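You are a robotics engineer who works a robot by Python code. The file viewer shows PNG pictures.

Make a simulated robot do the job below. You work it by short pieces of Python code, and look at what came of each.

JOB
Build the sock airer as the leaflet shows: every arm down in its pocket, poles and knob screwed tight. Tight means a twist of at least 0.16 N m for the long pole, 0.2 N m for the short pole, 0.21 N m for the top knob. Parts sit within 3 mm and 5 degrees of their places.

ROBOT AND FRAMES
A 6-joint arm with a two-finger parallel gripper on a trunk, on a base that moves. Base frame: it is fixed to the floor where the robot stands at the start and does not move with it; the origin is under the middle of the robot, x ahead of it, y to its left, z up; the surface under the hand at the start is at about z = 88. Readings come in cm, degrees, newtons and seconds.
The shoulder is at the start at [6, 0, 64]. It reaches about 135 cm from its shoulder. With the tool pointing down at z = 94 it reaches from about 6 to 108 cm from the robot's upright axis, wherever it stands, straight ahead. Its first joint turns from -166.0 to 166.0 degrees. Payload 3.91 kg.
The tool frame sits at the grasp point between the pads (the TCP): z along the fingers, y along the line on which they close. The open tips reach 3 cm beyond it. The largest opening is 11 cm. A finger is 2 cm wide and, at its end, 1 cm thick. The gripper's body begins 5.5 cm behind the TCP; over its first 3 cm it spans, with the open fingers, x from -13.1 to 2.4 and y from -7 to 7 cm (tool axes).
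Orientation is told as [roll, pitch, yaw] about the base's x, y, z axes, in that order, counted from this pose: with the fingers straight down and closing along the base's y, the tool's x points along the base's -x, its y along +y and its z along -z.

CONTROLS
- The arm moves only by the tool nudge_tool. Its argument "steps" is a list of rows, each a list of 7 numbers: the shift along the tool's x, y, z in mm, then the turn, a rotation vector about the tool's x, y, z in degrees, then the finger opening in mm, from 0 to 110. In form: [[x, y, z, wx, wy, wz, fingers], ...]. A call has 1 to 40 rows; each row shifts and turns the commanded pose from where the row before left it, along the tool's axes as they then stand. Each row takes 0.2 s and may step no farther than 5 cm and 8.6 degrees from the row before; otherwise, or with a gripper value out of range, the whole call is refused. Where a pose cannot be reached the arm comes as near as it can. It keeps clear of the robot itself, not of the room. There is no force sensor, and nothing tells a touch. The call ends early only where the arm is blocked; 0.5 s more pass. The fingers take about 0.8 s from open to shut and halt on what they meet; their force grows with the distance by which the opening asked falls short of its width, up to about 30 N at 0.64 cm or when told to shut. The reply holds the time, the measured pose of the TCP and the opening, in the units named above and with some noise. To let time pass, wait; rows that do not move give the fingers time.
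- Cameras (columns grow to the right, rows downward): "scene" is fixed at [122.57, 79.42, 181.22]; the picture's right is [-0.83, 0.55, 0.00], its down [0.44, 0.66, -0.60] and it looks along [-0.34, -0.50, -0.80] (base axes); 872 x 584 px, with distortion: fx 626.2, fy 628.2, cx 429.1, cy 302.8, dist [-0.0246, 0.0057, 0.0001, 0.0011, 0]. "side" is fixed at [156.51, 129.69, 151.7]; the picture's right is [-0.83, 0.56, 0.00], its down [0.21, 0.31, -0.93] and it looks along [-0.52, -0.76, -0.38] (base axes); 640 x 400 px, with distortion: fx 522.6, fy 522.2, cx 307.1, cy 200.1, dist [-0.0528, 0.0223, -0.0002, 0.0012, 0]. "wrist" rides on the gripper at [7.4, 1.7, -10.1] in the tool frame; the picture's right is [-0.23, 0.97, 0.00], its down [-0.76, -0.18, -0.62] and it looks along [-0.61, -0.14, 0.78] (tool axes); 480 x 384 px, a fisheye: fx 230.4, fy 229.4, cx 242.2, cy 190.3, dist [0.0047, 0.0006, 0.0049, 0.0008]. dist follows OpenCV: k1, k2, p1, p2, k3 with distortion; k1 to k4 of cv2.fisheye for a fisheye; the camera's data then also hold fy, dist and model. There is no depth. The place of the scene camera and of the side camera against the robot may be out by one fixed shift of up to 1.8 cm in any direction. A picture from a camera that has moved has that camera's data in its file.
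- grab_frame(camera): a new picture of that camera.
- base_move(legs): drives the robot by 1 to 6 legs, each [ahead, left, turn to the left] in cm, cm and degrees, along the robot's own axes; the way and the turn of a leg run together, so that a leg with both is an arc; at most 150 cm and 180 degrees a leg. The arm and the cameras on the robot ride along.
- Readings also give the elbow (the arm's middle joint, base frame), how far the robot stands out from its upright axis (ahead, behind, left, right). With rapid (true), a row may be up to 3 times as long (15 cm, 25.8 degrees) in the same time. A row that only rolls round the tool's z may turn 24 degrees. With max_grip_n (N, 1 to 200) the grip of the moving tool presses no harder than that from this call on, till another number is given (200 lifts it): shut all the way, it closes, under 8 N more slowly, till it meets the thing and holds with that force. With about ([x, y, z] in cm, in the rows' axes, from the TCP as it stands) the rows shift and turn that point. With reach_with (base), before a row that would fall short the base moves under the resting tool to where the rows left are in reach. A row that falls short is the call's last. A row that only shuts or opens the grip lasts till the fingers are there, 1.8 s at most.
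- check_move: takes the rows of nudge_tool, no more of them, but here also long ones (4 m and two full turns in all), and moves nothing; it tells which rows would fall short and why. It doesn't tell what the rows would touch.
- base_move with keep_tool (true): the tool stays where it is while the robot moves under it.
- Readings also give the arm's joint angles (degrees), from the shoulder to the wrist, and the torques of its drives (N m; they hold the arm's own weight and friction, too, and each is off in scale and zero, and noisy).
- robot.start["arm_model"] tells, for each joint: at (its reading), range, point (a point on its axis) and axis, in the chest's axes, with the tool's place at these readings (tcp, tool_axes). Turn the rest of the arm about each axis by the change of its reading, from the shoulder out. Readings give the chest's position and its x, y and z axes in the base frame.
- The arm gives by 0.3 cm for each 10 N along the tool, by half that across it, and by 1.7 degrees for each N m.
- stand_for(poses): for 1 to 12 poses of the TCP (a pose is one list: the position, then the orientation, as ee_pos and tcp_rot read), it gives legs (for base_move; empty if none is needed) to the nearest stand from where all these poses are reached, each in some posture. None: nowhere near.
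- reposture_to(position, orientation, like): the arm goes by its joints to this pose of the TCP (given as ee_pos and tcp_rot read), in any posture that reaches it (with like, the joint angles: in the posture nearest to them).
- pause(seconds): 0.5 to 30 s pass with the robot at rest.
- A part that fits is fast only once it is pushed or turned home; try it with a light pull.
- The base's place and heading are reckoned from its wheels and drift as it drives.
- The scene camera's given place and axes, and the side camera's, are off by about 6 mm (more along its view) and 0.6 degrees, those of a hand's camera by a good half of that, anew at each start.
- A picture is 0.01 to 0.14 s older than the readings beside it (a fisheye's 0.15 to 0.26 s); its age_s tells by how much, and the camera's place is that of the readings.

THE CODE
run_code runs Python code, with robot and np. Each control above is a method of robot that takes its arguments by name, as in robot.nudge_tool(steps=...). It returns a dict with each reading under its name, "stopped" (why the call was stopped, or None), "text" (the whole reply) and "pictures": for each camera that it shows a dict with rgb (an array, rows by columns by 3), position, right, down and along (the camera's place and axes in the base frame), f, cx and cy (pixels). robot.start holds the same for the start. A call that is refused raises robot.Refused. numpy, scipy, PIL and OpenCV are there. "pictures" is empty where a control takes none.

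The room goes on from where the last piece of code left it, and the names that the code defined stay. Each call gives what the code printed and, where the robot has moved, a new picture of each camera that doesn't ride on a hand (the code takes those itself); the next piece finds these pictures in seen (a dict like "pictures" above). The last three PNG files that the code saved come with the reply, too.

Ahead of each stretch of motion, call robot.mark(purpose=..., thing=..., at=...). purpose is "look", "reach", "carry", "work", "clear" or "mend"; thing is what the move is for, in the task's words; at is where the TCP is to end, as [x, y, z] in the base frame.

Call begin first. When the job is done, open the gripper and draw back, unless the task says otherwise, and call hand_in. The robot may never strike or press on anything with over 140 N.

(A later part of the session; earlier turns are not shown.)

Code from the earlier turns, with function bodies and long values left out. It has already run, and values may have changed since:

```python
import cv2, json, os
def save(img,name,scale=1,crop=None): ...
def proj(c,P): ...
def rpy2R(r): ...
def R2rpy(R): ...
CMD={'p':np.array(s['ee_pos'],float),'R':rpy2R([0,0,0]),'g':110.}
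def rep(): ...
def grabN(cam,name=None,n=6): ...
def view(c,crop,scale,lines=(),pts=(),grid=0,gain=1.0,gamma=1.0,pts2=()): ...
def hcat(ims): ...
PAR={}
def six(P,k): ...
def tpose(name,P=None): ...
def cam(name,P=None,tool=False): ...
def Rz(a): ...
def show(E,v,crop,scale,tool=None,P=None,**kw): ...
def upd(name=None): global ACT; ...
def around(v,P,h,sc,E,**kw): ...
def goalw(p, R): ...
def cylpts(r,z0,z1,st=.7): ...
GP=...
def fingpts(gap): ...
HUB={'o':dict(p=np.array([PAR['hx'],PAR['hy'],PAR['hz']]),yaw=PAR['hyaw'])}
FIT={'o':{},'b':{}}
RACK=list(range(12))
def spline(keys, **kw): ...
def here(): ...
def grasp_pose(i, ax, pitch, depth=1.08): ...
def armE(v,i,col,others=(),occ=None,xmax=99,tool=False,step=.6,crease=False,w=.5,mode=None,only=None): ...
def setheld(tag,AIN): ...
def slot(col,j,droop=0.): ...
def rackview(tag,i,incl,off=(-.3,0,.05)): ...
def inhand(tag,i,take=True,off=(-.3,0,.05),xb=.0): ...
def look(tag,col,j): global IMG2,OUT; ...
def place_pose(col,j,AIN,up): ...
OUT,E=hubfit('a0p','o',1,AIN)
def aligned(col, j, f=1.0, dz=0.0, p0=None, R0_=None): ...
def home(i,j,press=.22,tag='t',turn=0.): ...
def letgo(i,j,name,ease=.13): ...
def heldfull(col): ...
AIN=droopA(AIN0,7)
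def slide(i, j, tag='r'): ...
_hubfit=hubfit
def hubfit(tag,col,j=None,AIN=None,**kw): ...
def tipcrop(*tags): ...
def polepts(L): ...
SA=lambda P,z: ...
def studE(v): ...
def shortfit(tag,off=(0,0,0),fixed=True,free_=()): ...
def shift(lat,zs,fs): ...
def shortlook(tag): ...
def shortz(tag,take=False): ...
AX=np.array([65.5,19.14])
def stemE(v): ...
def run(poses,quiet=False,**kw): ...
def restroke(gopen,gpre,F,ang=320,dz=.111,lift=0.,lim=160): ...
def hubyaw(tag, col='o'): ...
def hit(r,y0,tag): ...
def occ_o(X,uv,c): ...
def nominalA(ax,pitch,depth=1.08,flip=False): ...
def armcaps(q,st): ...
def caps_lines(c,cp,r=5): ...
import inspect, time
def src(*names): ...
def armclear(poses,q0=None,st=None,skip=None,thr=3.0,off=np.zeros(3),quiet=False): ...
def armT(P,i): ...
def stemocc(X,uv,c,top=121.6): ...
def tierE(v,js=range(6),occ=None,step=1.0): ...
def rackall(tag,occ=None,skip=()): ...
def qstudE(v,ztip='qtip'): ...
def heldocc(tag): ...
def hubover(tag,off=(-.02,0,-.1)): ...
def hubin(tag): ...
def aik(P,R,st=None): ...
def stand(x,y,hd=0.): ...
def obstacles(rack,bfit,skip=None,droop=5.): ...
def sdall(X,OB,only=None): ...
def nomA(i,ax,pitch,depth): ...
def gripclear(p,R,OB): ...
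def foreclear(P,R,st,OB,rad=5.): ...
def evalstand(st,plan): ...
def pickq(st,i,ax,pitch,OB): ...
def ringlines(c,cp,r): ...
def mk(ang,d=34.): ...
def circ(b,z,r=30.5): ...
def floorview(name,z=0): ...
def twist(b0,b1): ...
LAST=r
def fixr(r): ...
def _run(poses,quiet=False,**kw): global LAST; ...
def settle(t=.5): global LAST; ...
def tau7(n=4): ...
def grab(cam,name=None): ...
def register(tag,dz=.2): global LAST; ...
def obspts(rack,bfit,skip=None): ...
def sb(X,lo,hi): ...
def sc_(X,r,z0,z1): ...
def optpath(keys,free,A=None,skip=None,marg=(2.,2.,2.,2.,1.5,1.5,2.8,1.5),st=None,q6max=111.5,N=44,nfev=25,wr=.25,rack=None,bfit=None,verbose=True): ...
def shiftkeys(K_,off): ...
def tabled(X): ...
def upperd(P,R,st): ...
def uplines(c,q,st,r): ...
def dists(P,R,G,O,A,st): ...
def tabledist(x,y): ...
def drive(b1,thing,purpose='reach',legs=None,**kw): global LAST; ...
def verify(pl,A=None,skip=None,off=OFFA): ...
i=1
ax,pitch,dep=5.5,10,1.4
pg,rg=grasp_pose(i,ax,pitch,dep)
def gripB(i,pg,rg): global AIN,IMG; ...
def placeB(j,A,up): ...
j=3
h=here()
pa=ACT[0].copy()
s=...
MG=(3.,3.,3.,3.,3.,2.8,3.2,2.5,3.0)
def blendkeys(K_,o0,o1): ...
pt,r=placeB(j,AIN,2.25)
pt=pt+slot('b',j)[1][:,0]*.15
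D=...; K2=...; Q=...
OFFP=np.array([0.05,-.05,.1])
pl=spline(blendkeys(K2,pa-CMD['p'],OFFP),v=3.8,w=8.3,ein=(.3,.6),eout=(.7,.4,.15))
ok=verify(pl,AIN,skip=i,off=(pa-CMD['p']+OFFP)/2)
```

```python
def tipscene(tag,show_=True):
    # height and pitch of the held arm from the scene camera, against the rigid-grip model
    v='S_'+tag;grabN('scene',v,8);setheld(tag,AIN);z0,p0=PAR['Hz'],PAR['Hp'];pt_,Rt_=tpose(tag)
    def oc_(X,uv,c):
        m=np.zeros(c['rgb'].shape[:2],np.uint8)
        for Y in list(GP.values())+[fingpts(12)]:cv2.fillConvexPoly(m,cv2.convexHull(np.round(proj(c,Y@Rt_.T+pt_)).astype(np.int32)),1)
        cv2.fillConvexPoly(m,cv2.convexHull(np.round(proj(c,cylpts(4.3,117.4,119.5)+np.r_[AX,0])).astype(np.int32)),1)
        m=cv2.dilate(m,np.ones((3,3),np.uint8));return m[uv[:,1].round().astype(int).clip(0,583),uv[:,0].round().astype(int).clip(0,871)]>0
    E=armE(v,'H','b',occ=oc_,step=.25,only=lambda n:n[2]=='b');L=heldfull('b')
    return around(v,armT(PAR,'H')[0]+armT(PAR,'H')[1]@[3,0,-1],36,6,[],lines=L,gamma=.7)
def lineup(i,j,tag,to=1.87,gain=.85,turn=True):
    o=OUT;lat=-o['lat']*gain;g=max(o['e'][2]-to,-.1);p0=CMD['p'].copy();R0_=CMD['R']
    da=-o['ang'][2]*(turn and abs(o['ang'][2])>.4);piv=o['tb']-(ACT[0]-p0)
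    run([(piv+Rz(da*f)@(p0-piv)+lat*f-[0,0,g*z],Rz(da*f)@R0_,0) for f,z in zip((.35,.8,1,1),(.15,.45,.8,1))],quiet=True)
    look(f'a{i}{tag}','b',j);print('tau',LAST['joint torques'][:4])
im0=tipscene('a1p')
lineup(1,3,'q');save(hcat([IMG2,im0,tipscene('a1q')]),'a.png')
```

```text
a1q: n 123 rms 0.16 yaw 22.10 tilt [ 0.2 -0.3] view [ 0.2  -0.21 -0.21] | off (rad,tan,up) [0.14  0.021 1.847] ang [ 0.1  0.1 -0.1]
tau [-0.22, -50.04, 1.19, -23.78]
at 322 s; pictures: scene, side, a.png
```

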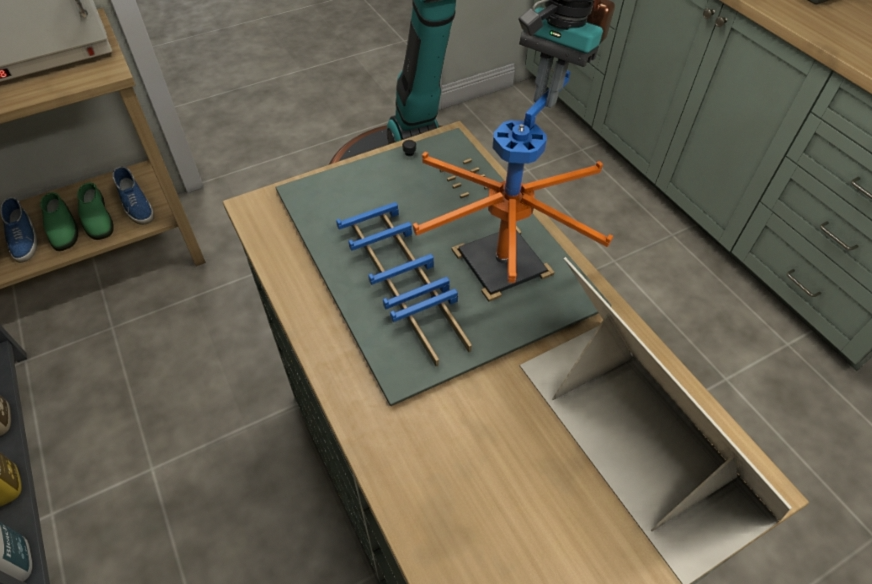

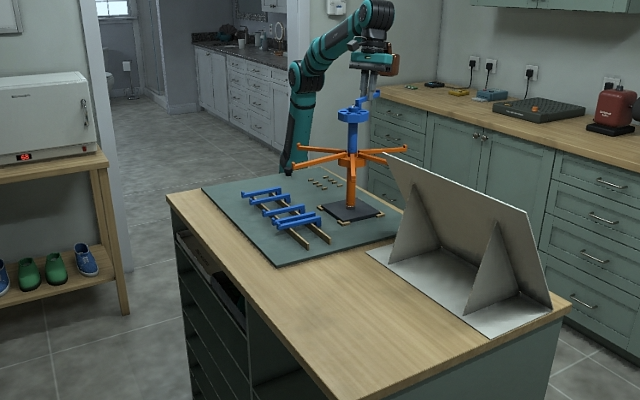

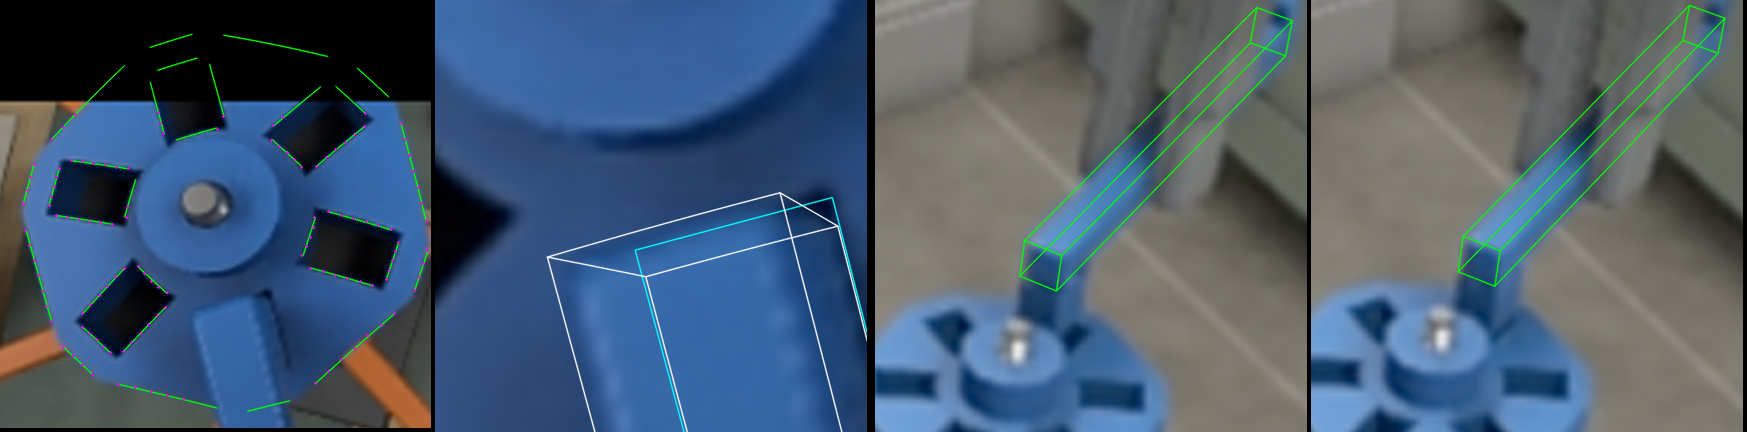

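```python
lineup(1,3,'r',to=1.78,gain=.7);save(hcat([IMG2,tipscene('a1r')]),'a.png')
```

```text
a1r: n 122 rms 0.16 yaw 21.83 tilt [ 0.2 -0.2] view [ 0.4  -0.26 -0.13] | off (rad,tan,up) [ 0.078 -0.109  1.774] ang [0.1 0.2 0.2]
tau [-0.8, -50.75, 1.04, -23.69]
at 324 s; pictures: scene, side, a.png
```

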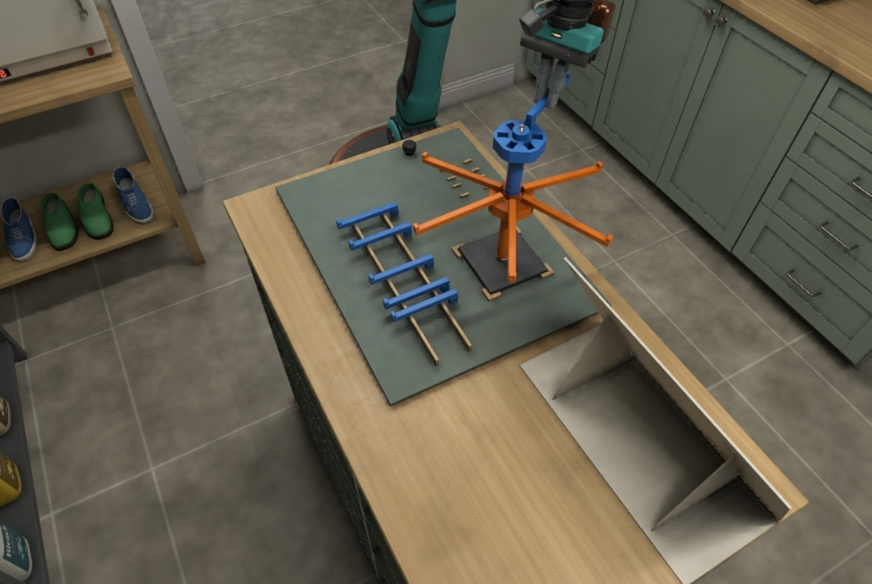

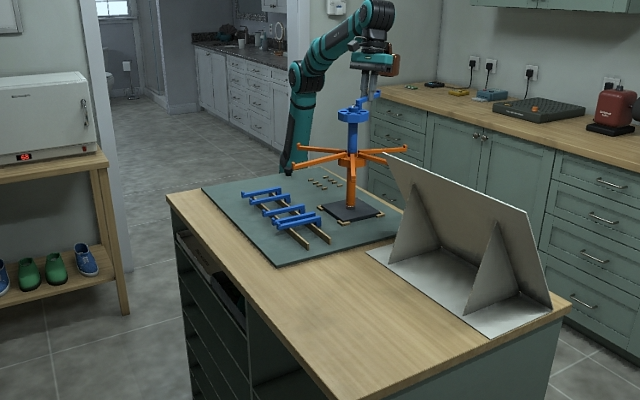

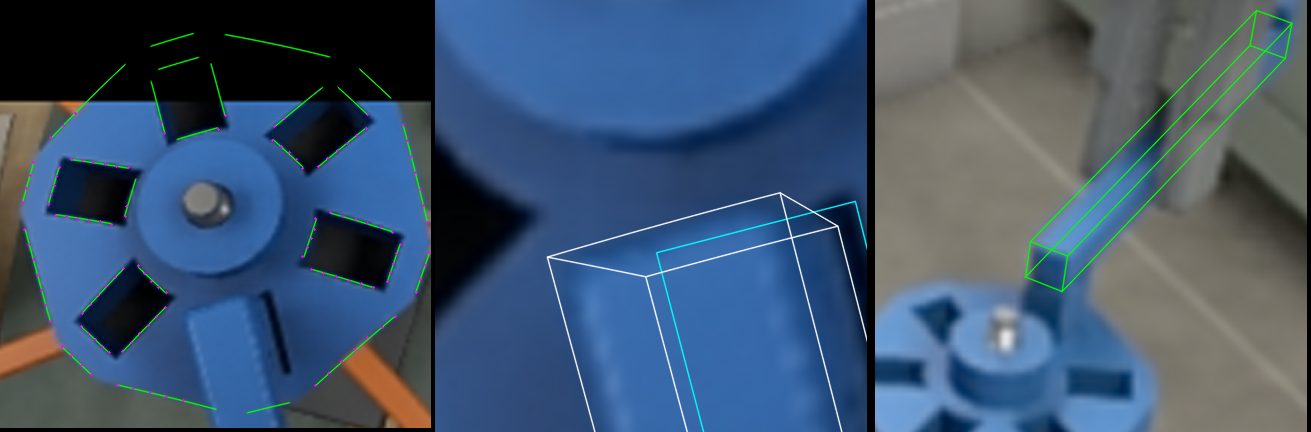

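```python
def dipin(i,j,tag,d,dz=.4):
    lat=OUT['Rs']@[d[0],d[1],0];g=max(OUT['e'][2]-1.72,0);p0=CMD['p'].copy()
    run([(p0+lat*f-[0,0,z],CMD['R'],0) for f,z in zip((.6,1,1,1,1),(0,g*.5,g+.06,(g+dz)/2+.05,dz))],quiet=True)
    look(f'a{i}{tag}','b',j);print('tau',LAST['joint torques'][:6])
dipin(1,3,'s',(-.06,.075));save(hcat([IMG2,tipscene('a1s')]),'a.png')
```

```text
a1s: n 123 rms 0.17 yaw 22.38 tilt [ 0.3 -0.1] view [ 0.18 -0.12 -0.26] | off (rad,tan,up) [-0.039  0.019  1.314] ang [ 0.2  0.2 -0.3]
tau [-0.68, -50.17, 0.49, -21.8, -0.14, -0.8]
at 326 s; pictures: scene, side, a.png
```

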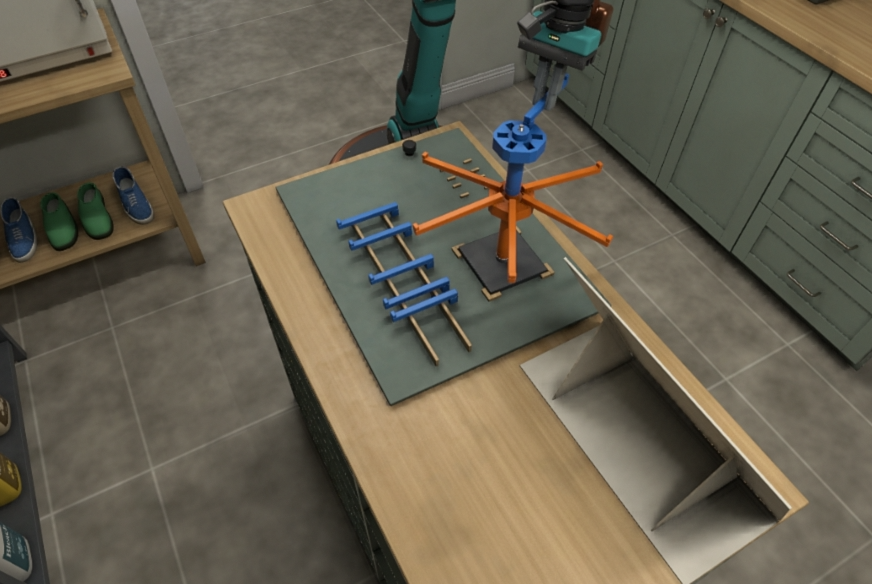

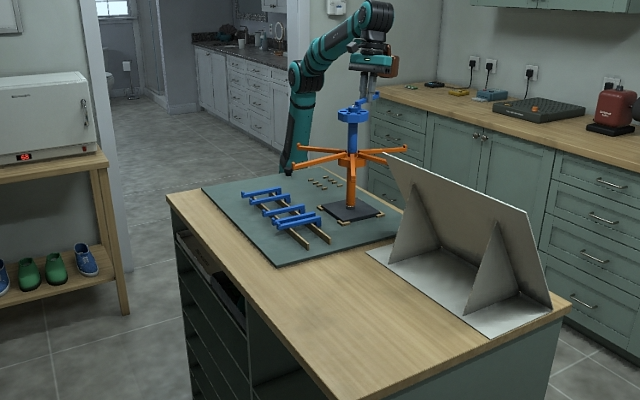

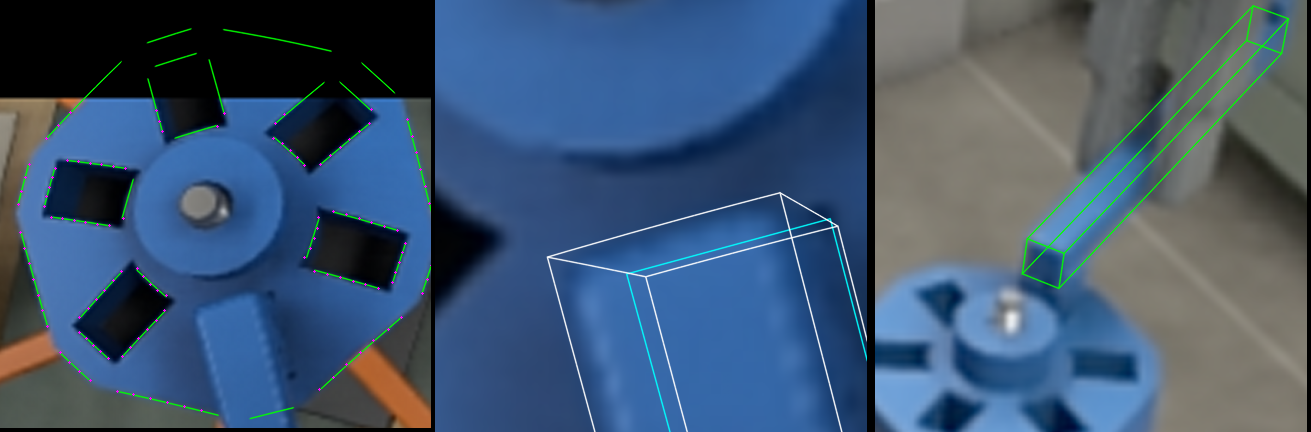

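```python
robot.mark(purpose='work',thing='blue arm 1',at=placeB(j,AIN,0)[0].round(1).tolist())
print(home(1,3,press=.12));save(hcat([IMG2,tipscene('a1t')]),'a.png')
```

```text
a1t: n 113 rms 0.18 yaw 21.82 tilt [-0.6 -0.7] view [ 0.31 -0.21 -0.15] | off (rad,tan,up) [-0.015 -0.011  0.051] ang [ 0.5 -0.9  0.2]
tau [1.54, -46.95, 1.17, -21.94]
True
at 327 s; pictures: scene, side, a.png
```

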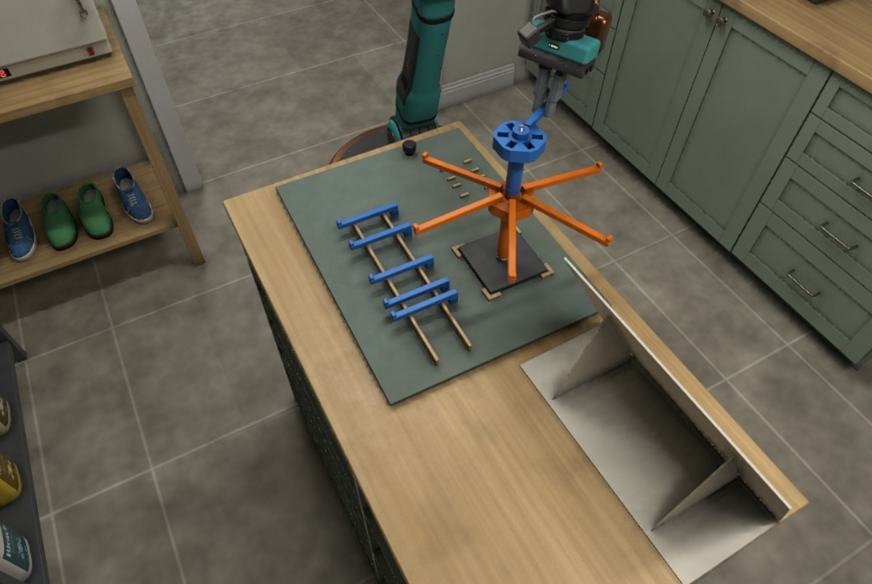

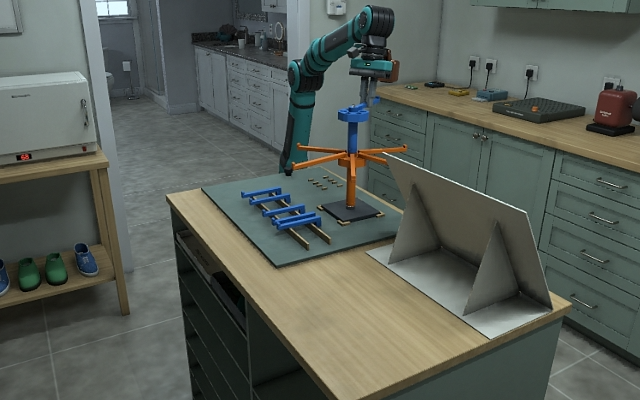

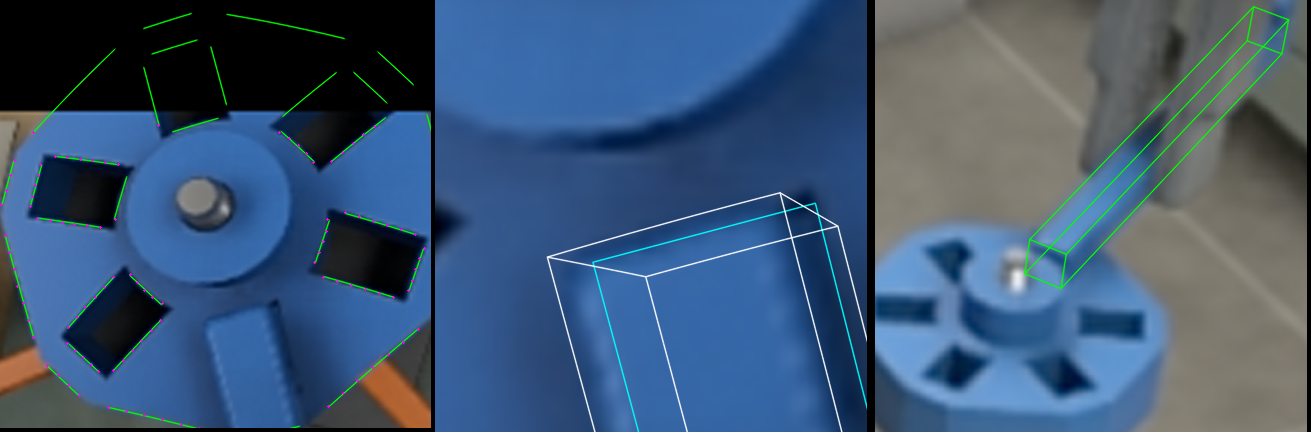

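```python
letgo(1,3,'blue arm 1',ease=.08);HUB['b']['tilt']=np.array([-1.8,-.7])
OFFRK=np.array([.23,-.3,.22])
i=3;ax,pitch,dep=5.5,25,1.5
pg,rg=grasp_pose(i,ax,pitch,dep);ph=pg+[0,0,2.0];h=here();pa=ACT[0].copy();print(h,pg)
h=(h[0],np.r_[h[1][:2],h[1][2]%360],h[2])
K1,D,Q=optpath([(pa,h[1],23),(pa+[0,0,3.2],h[1],23),(np.array([64,10,128.]),np.array([0,6,170.]),23),(np.array([82,8,123.]),np.array([0,0,100.]),22),(np.array([92,14,112.]),np.array([0,8,30.]),22),(np.array([92,20,102.]),np.array([0,20,-3.]),22),(ph+[1.5,0,2.],rg,22),(ph,rg,22)],[2,3,4,5,6],skip=i,marg=MG,nfev=15,wr=.2,N=50)
print(np.c_[D,Q[:,4:]][::3].round(1))
pl=spline(blendkeys(K1,pa-CMD['p'],OFFRK),v=3.8,w=8.3,ein=(.3,.6),eout=(.7,.5,.3,.12));ok=verify(pl,skip=i,off=OFFRK);print(ok)
```

```text
(array([ 57.726,  16.277, 122.355]), array([  0.2  ,  10.198, 202.378]), 23) [85.274 21.149 94.053]
keys [([66.3, 11.9, 126.3], [-2.0, 8.0, 165.0]), ([77.5, 11.7, 120.6], [-1.0, 6.0, 119.0]), ([87.0, 13.1, 113.5], [-0.0, 7.0, 77.0]), ([90.8, 15.0, 107.0], [0.0, 11.0, 44.0]), ([88.9, 18.0, 101.3], [0.0, 19.0, 18.0])]
body 2.59@49 box 3.08@19 flange 3.24@49 cam 4.26@47 fing 0.28@0 held 9.00@0 fore 4.68@49 floor 3.61@49 upper 5.80@44 | q6 111.5 q5 -9,22 q7 -126,61 len 56
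[[   7.3    6.    11.5   11.4    0.3    9.    15.8   30.    15.    -8.8  102.8 -126.3]
 [   9.3    7.7   13.5   13.4    1.1    9.    17.3   32.    14.4   -8.8  105.7 -124.8]
 [  10.4    8.6   14.8   15.     2.     9.    18.4   33.2   14.1   -8.8  108.2 -119.1]
 [  10.3    8.8   14.8   16.6    2.8    9.    19.3   33.6   14.1   -8.5  110.  -109.3]
 [   9.3    8.3   14.    17.     3.1    9.    18.6   33.2   13.9   -8.1  111.1  -97.7]
 [   8.5    6.6   12.8   17.1    3.5    9.    17.4   31.9   13.5   -7.7  111.5  -84.9]
 [   8.2    3.9   12.    16.5    6.3    9.    16.2   29.9   12.8   -7.2  111.4  -71. ]
 [   7.5    3.6   11.5   15.7    7.8    9.    15.7   27.6   11.9   -6.4  111.4  -57.1]
 [   7.4    7.3   11.8   15.4    7.6    9.    14.8   25.1   10.9   -5.3  111.4  -43.3]
 [   9.7   12.3   13.3   15.7    5.1    9.    14.3   22.5    9.8   -4.   111.4  -29.9]
 [  10.2   11.3   14.7   15.8    3.1    9.    14.1   20.     8.7   -2.5  111.4  -17.1]
 [   8.1   11.9   12.8   14.2    3.3    9.    13.4   17.6    7.8   -0.8  111.4   -5.1]
 [   6.4   13.1   11.1   11.5    3.1    9.    11.8   15.2    7.     1.3  111.5    6.3]
 [   5.3   14.     9.6    9.     3.6    9.    10.4   13.     6.4    4.1  111.5   17.3]
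 [   4.8   13.2    8.     6.9    4.4    9.     9.1   10.9    5.9    7.6  111.    28.1]
 [   4.1   11.7    5.9    4.9    4.9    9.     7.7    8.2    5.8   12.7  108.6   41.1]
 [   3.1    7.1    3.6    4.3    1.7    9.     5.8    4.9    6.2   19.4  102.7   56.1]]
clear 30 rows: {'fing-fitb3': (0.33, 0), 'fing-rack4': (0.69, 29)}
body 2.59@29 box 2.97@10 flange 3.24@29 cam 4.29@25 fing 0.62@0 held 9.00@0 fore 4.68@29 floor 3.61@29 upper 5.82@24 | q6 111.5 q7 -126,61
True
at 328 s; pictures: scene, side
```

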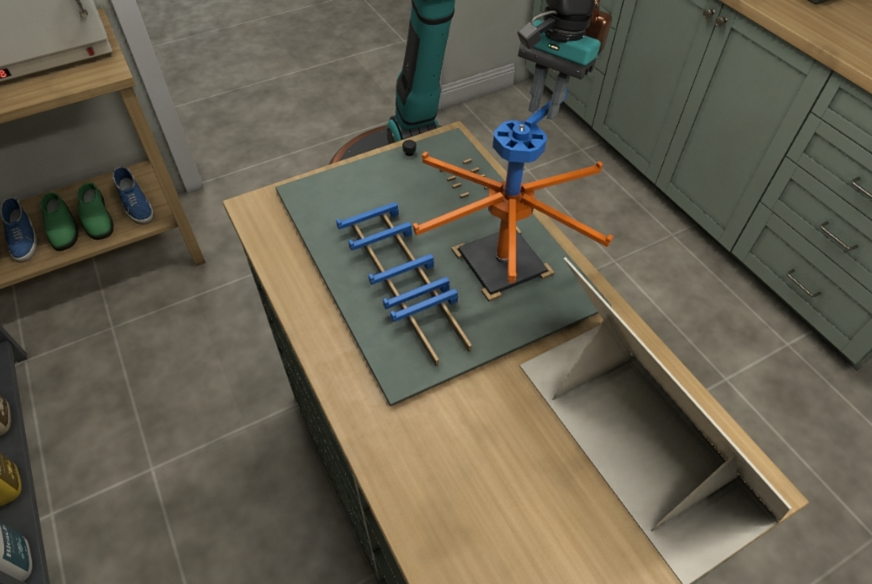

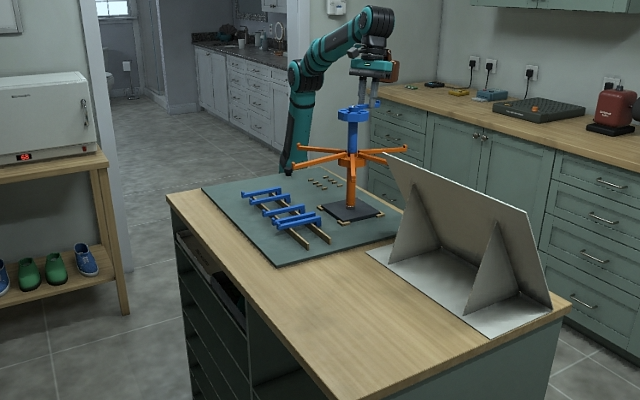

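```python
def hoverB(i,pl,pg,ph,name):
    robot.mark(purpose='reach',thing=name,at=pg.round(1).tolist())
    if run(pl)['stopped']:return False
    settle();tag=f'a{i}h';grabN('wrist',tag,6);E=rackview(tag,i,True,off=(.12,-.25,.05));print('| hover err',ACT[0]-ph,R2rpy(ACT[1]))
    save(show(E,tag,(0,0,480,260),2.5),'a.png');return np.abs(ACT[0]-ph).max()<.55
OFFRK=np.array([.23,-.3,.05])
pl=spline(blendkeys(K1,pa-CMD['p'],OFFRK),v=3.8,w=8.3,ein=(.3,.6),eout=(.7,.5,.3,.12))
print(hoverB(i,pl,pg,ph,'blue arm 2'))
```

```text
t 335.0 pos [85.161 21.633 96.11 ] rot [ 0.1 25.2 -6.4] gap 2.27 | err [0.117 0.184 0.107] [ 0.11  0.19 -0.05]
   q [11.9, 30.5, 0.0, 61.8, 22.2, 99.8, 61.7] tau [-1.15, -74.35, 1.4, -25.9, 0.46, 0.04, -0.22]
a3h: n 160 rms 0.35 view [ 0.127 -0.21   0.077] | hover err [0.015 0.274 0.123] [ 0.081 25.222 -6.441]
True
at 335 s; pictures: scene, side, a.png
```

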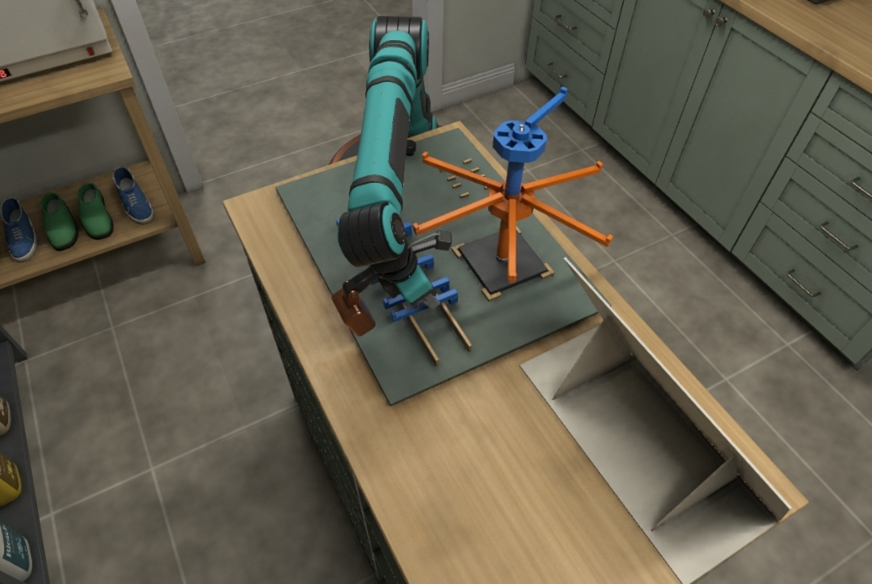

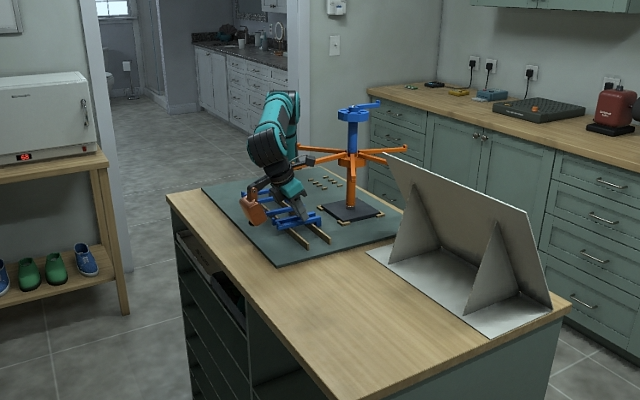

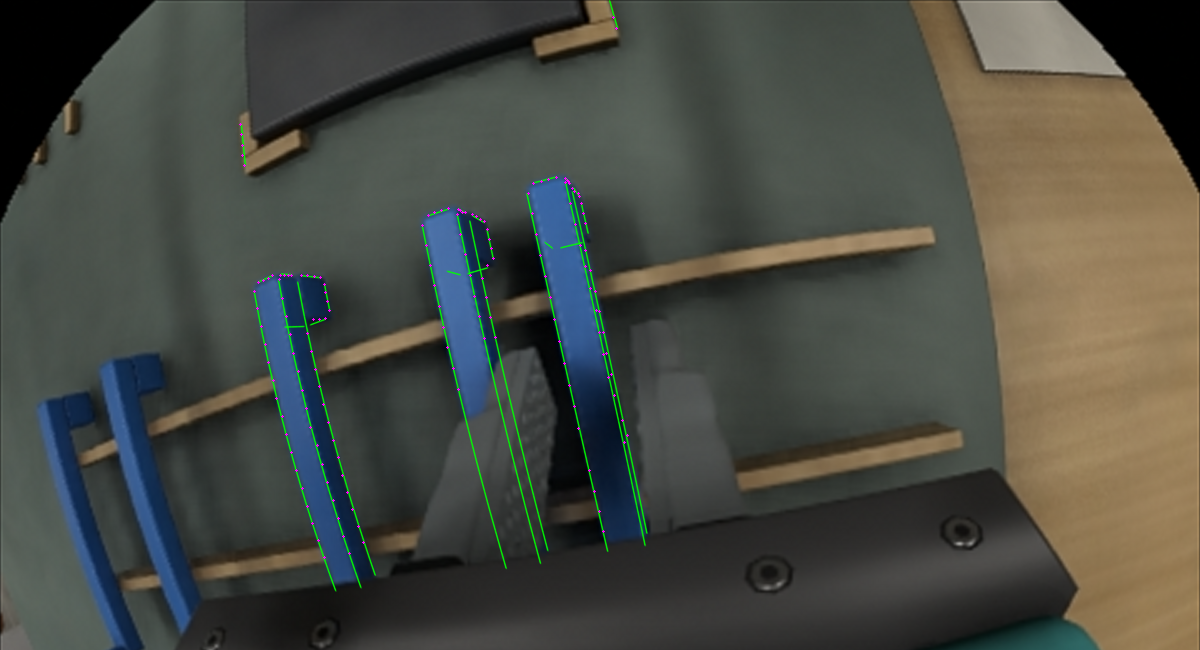

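```python
OFFRK=ACT[0]-CMD['p'];print(OFFRK)
print(gripB(i,pg,rg),nomA(i,ax,pitch,dep)[0]);save(IMG,'a.png')
j=4;pt,r=placeB(j,AIN,2.25);pt=pt+slot('b',j)[1][:,0]*.15;print(pt,r);h=here();pa=ACT[0].copy()
K2,D,Q=optpath([(pa,h[1],0),(pa+[0,0,3],h[1],0),(np.array([92,19,102.]),np.array([0,18,-10.]),0),(np.array([90,10,115.]),np.array([0,8,-35.]),0),(np.array([77,6,124.]),np.array([0,12,-70.]),0),(pt+[0,-.5,2.5],r,0),(pt,r,0)],[2,3,4],A=AIN,skip=i,marg=MG,nfev=15,wr=.2,N=50)
print(np.c_[D,Q[:,4:]][::3].round(1))
OFFP=np.array([0.45,-.1,.05])
pl=spline(blendkeys(K2,pa-CMD['p'],OFFP),v=3.8,w=8.3,ein=(.3,.6),eout=(.7,.4,.15));ok=verify(pl,AIN,skip=i,off=(pa-CMD['p']+OFFP)/2);print(ok)
```

```text
[ 0.245 -0.026  0.173]
t 337.4 pos [85.219 21.442 94.06 ] rot [ 0.  25.3 -6.4] gap 1.1 | err [0.19  0.267 0.18 ] [ 0.03  0.3  -0.01]
   q [12.1, 30.3, 0.0, 64.3, 22.1, 97.8, 60.7] tau [-0.52, -75.17, 1.43, -26.06, 0.52, 0.03, -0.17]
a3g: n 108 rms 0.34 view [ 0.133 -0.292  0.095] | in hand [ 5.443 -0.034  4.506] from rack [ 5.441 -0.019  4.505] [180.   25.3 180. ]
True [ 5.44  -0.     4.348]
[ 64.054  10.21  124.422] [  1.911  26.272 -97.347]
keys [([93.7, 15.1, 103.6], [1.0, 24.0, -29.0]), ([90.2, 7.4, 113.3], [0.0, 21.0, -58.0]), ([77.2, 6.1, 125.5], [1.0, 27.0, -85.0])]
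body 2.95@4 box 4.29@0 flange 3.45@3 cam 4.05@0 fing 0.70@0 held -0.04@0 fore 3.52@0 floor 0.24@0 upper 6.49@0 | q6 99.7 q5 4,24 q7 61,166 len 58
[[  3.5   4.3   3.7   4.1   0.7  -0.    3.5   0.2   6.5  21.7  97.7  60.6]
 [  3.    5.5   3.4   4.2   1.    1.3   5.    2.1   6.6  21.9  99.1  62. ]
 [  3.1   7.7   4.2   4.8   2.3   1.8   7.2   4.    7.1  22.4  99.7  64.7]
 [  4.3  10.4   6.3   5.9   4.2   3.    9.7   5.9   7.8  23.   99.5  68.7]
 [  6.6  12.9   9.2   8.1   5.7   4.7  12.2   7.9   8.7  23.5  98.7  74. ]
 [  8.6  15.4  11.7  10.5   6.9   4.2  14.7  10.2  10.   23.6  97.3  80.1]
 [ 10.6  17.2  14.   12.9   7.1   3.   17.2  12.8  11.6  23.1  95.7  87.2]
 [ 12.7  18.7  16.4  15.4   7.3   2.8  19.5  15.6  13.3  22.   94.2  95.3]
 [ 15.   20.2  19.   18.2   8.1   2.9  21.8  18.8  14.9  21.3  92.9 104.1]
 [ 16.7  18.9  21.   19.3   9.8   5.   24.1  22.3  16.4  20.7  91.5 113.7]
 [ 15.7  17.6  20.3  19.5  12.5   8.7  24.4  26.1  17.7  20.   89.8 124.1]
 [ 15.   17.7  19.9  19.9  11.5   8.8  24.4  29.3  18.8  18.2  87.8 134.3]
 [ 14.8  18.3  19.6  20.    9.1   5.9  24.2  31.4  19.7  15.2  85.9 143.7]
 [ 14.6  18.6  19.2  19.4   7.2   3.4  23.6  32.4  20.2  11.5  84.4 152.3]
 [ 14.   17.5  18.7  18.3   6.    2.4  22.9  32.6  20.6   8.   83.2 159.5]
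 [ 12.9  16.7  17.8  17.4   5.2   1.6  22.1  32.1  20.7   5.6  82.1 164.2]
 [ 11.7  15.4  16.5  16.2   4.2   0.8  21.   31.1  20.9   4.5  80.7 166.3]]
clear 19 rows: {'held-hubb': (0.58, 18), 'held-mat': (0.66, 0), 'fing-rack4': (0.8, 1), 'held-fitb3': (0.93, 18), 'held-rack4': (1.51, 1)}
body 3.07@1 box 4.89@0 flange 3.52@0 cam 4.04@0 fing 0.83@0 held 0.61@18 fore 4.27@0 floor 1.19@0 upper 6.54@0 | q6 99.6 q7 61,167
True
at 337 s; pictures: scene, side, a.png
```

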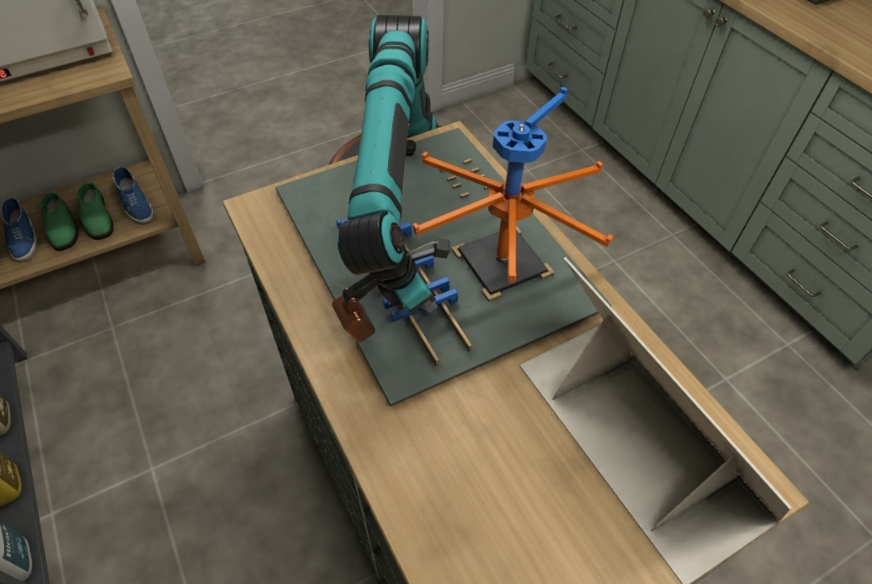

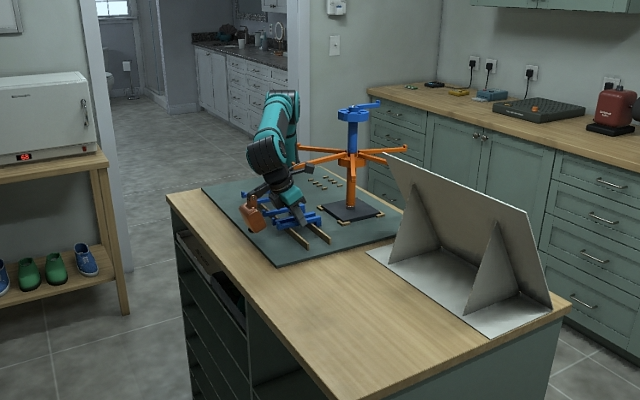

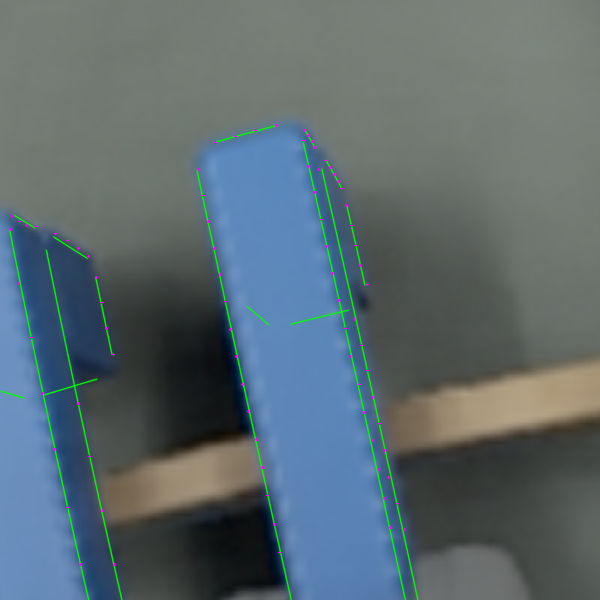

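```python
def carryB(i,j,pl,name):
    robot.mark(purpose='carry',thing=name,at=placeB(j,AIN,0)[0].round(1).tolist())
    if run(pl)['stopped']:return False
    RACK.remove(i);tag=f'a{i}p';ok=look(tag,'b',j);print('act-cmd',ACT[0]-CMD['p']);save(hcat([IMG2,tipscene(tag)]),'a.png');return ok
def hubfit(tag,col,j=None,AIN=None,**kw):
    kw.setdefault('tiltsd',2. if len(FIT[col])<4 else .8);kw.setdefault('off',VOFF);return _hubfit(tag,col,j,AIN,**kw)
VOFF=(.27,-.2,-.15)
print(carryB(i,j,pl,'blue arm 2'))
```

```text
t 342.1 pos [ 63.784  10.707 124.57 ] rot [  1.8  26.2 -97.4] gap 1.1 | err [0.18  0.397 0.198] [-0.06  0.11 -0.  ]
   q [-2.8, 1.0, 0.0, 72.4, 4.5, 80.5, 166.6] tau [-0.23, -34.58, 0.66, -24.1, 0.18, -1.01, -0.09]
a3p: n 116 rms 0.13 yaw 21.63 tilt [-2.5 -0.9] view [ 0.26 -0.34 -0.15] | off (rad,tan,up) [-0.004  0.014  2.222] ang [-0.8 -0.3  0.2]
act-cmd [0.486 0.051 0.016]
True
at 343 s; pictures: scene, side, a.png
```

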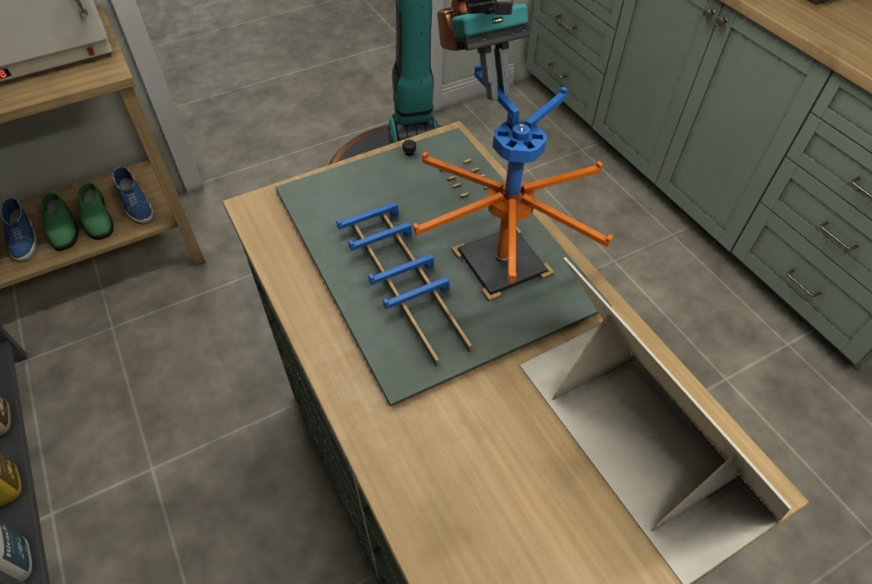

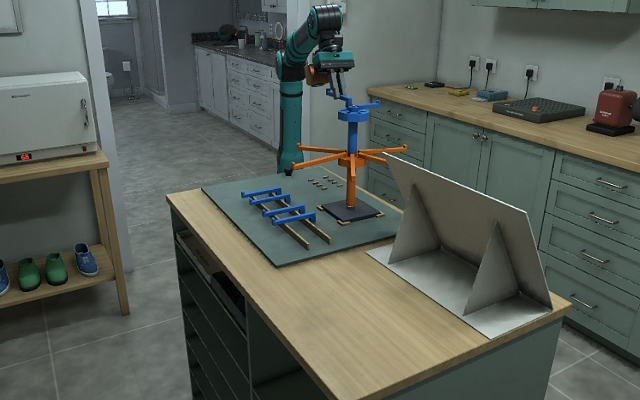

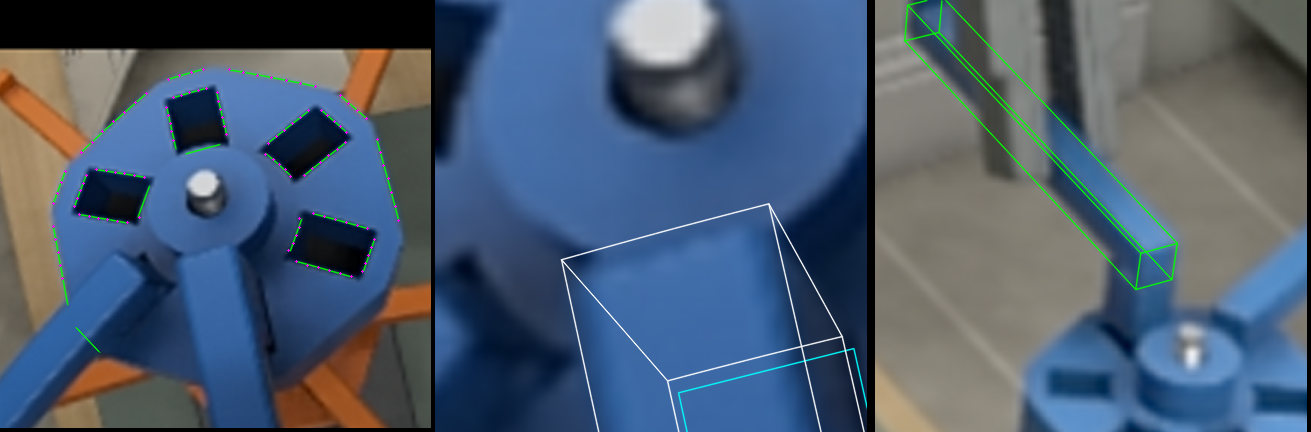

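```python
def dip2(i,j,tag,gain=.8,to=1.33):
    o=OUT;g=max(o['e'][2]-1.74,0);dz=o['e'][2]-to;lat=-o['lat']*gain-o['Rs'][:,2]*[1,1,0]*g;p0=CMD['p'].copy()
    run([(p0+lat*f-[0,0,z],CMD['R'],0) for f,z in zip((.5,1,1,1,1),(g*.25,g*.65,g+.03,(g+dz)/2+.03,dz))],quiet=True)
    look(f'a{i}{tag}','b',j);print('tau',LAST['joint torques'][:6]);save(hcat([IMG2,tipscene(f'a{i}{tag}')]),'a.png')
dip2(i,j,'q')
```

```text
a3q: n 107 rms 0.13 yaw 20.44 tilt [-2.6 -0.7] view [ 0.33 -0.25 -0.26] | off (rad,tan,up) [ 0.074 -0.011  1.306] ang [-0.9 -0.2  1.4]
tau [-1.53, -34.47, 0.85, -24.75, 0.2, -0.85]
at 345 s; pictures: scene, side, a.png
```

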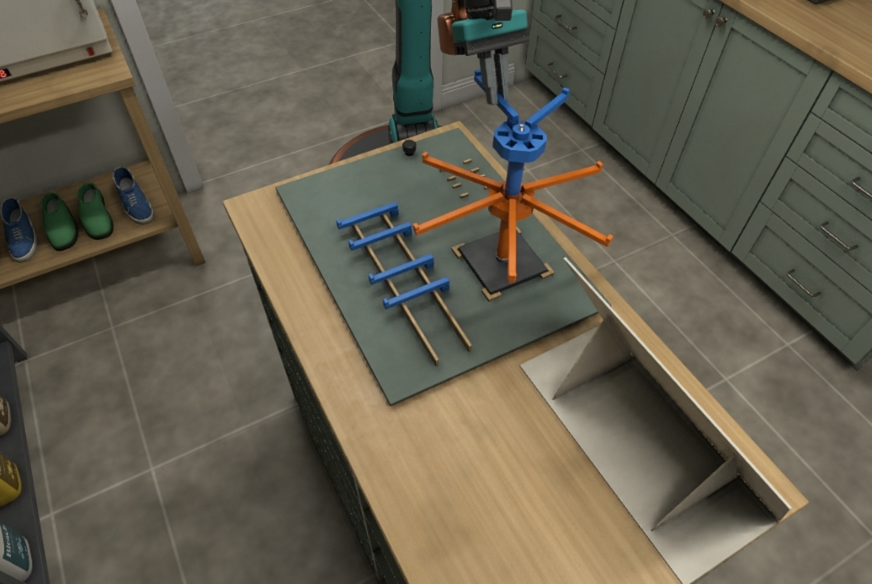

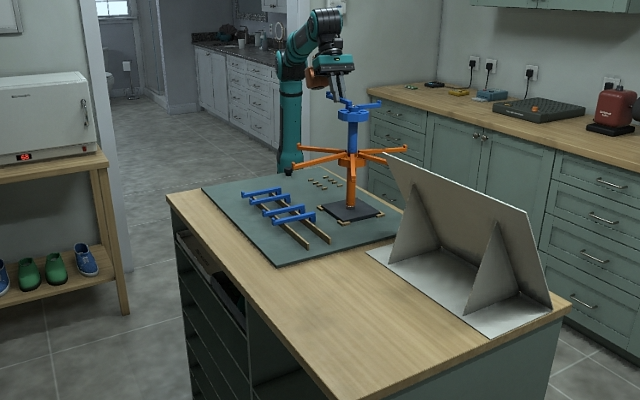

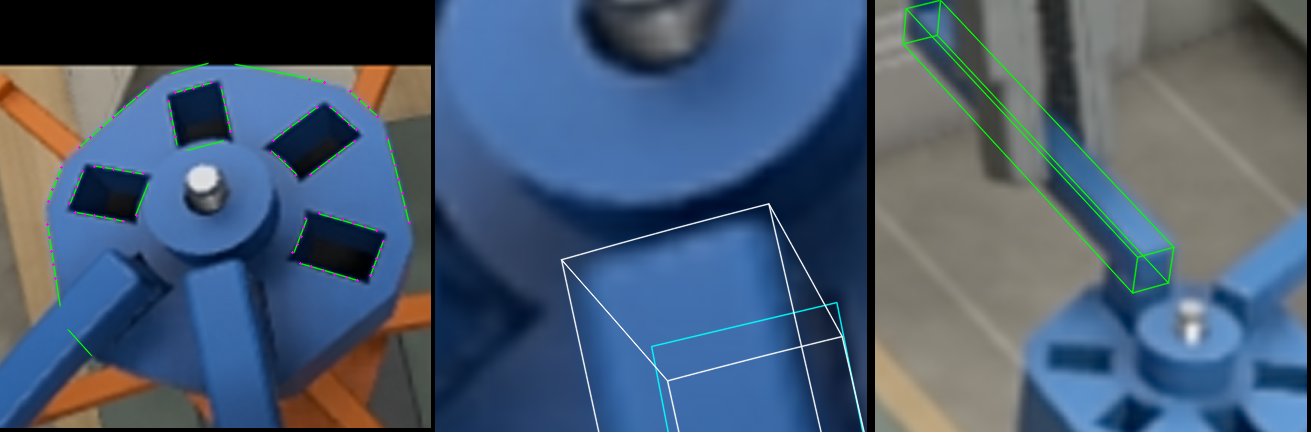

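```python
def home2(i,j,name,press=.12,tag='t'):
    robot.mark(purpose='work',thing=name,at=placeB(j,AIN,0)[0].round(1).tolist())
    o=OUT;up=o['e'][2];p0=CMD['p'].copy();R0_=CMD['R'];pl=[];rad=-o['Rs'][:,0]*[1,1,0]*o['e'][0]*.6
    for f,z in zip((.3,.7,1,1,1),(up*.22,up*.55,up*.85,up+press*.3,up+press)):
        p,R=aligned('b',j,f,-z,p0,R0_);pl.append((p+rad*f-o['Rs'][:,2]*[1,1,0]*z,R,0))
    run(pl,quiet=True);look(f'a{i}{tag}','b',j);print('tau',LAST['joint torques'][:4]);save(hcat([IMG2,tipscene(f'a{i}{tag}')]),'a.png')
    return OUT['e'][2]<.16
print(home2(i,j,'blue arm 2'))
```

```text
a3t: n 101 rms 0.13 yaw 21.61 tilt [-1.8 -1.6] view [ 0.23 -0.02 -0.23] | off (rad,tan,up) [0.078 0.048 0.042] ang [-0.  -0.9  0.3]
tau [0.02, -33.25, 1.26, -24.9]
True
at 346 s; pictures: scene, side, a.png
```

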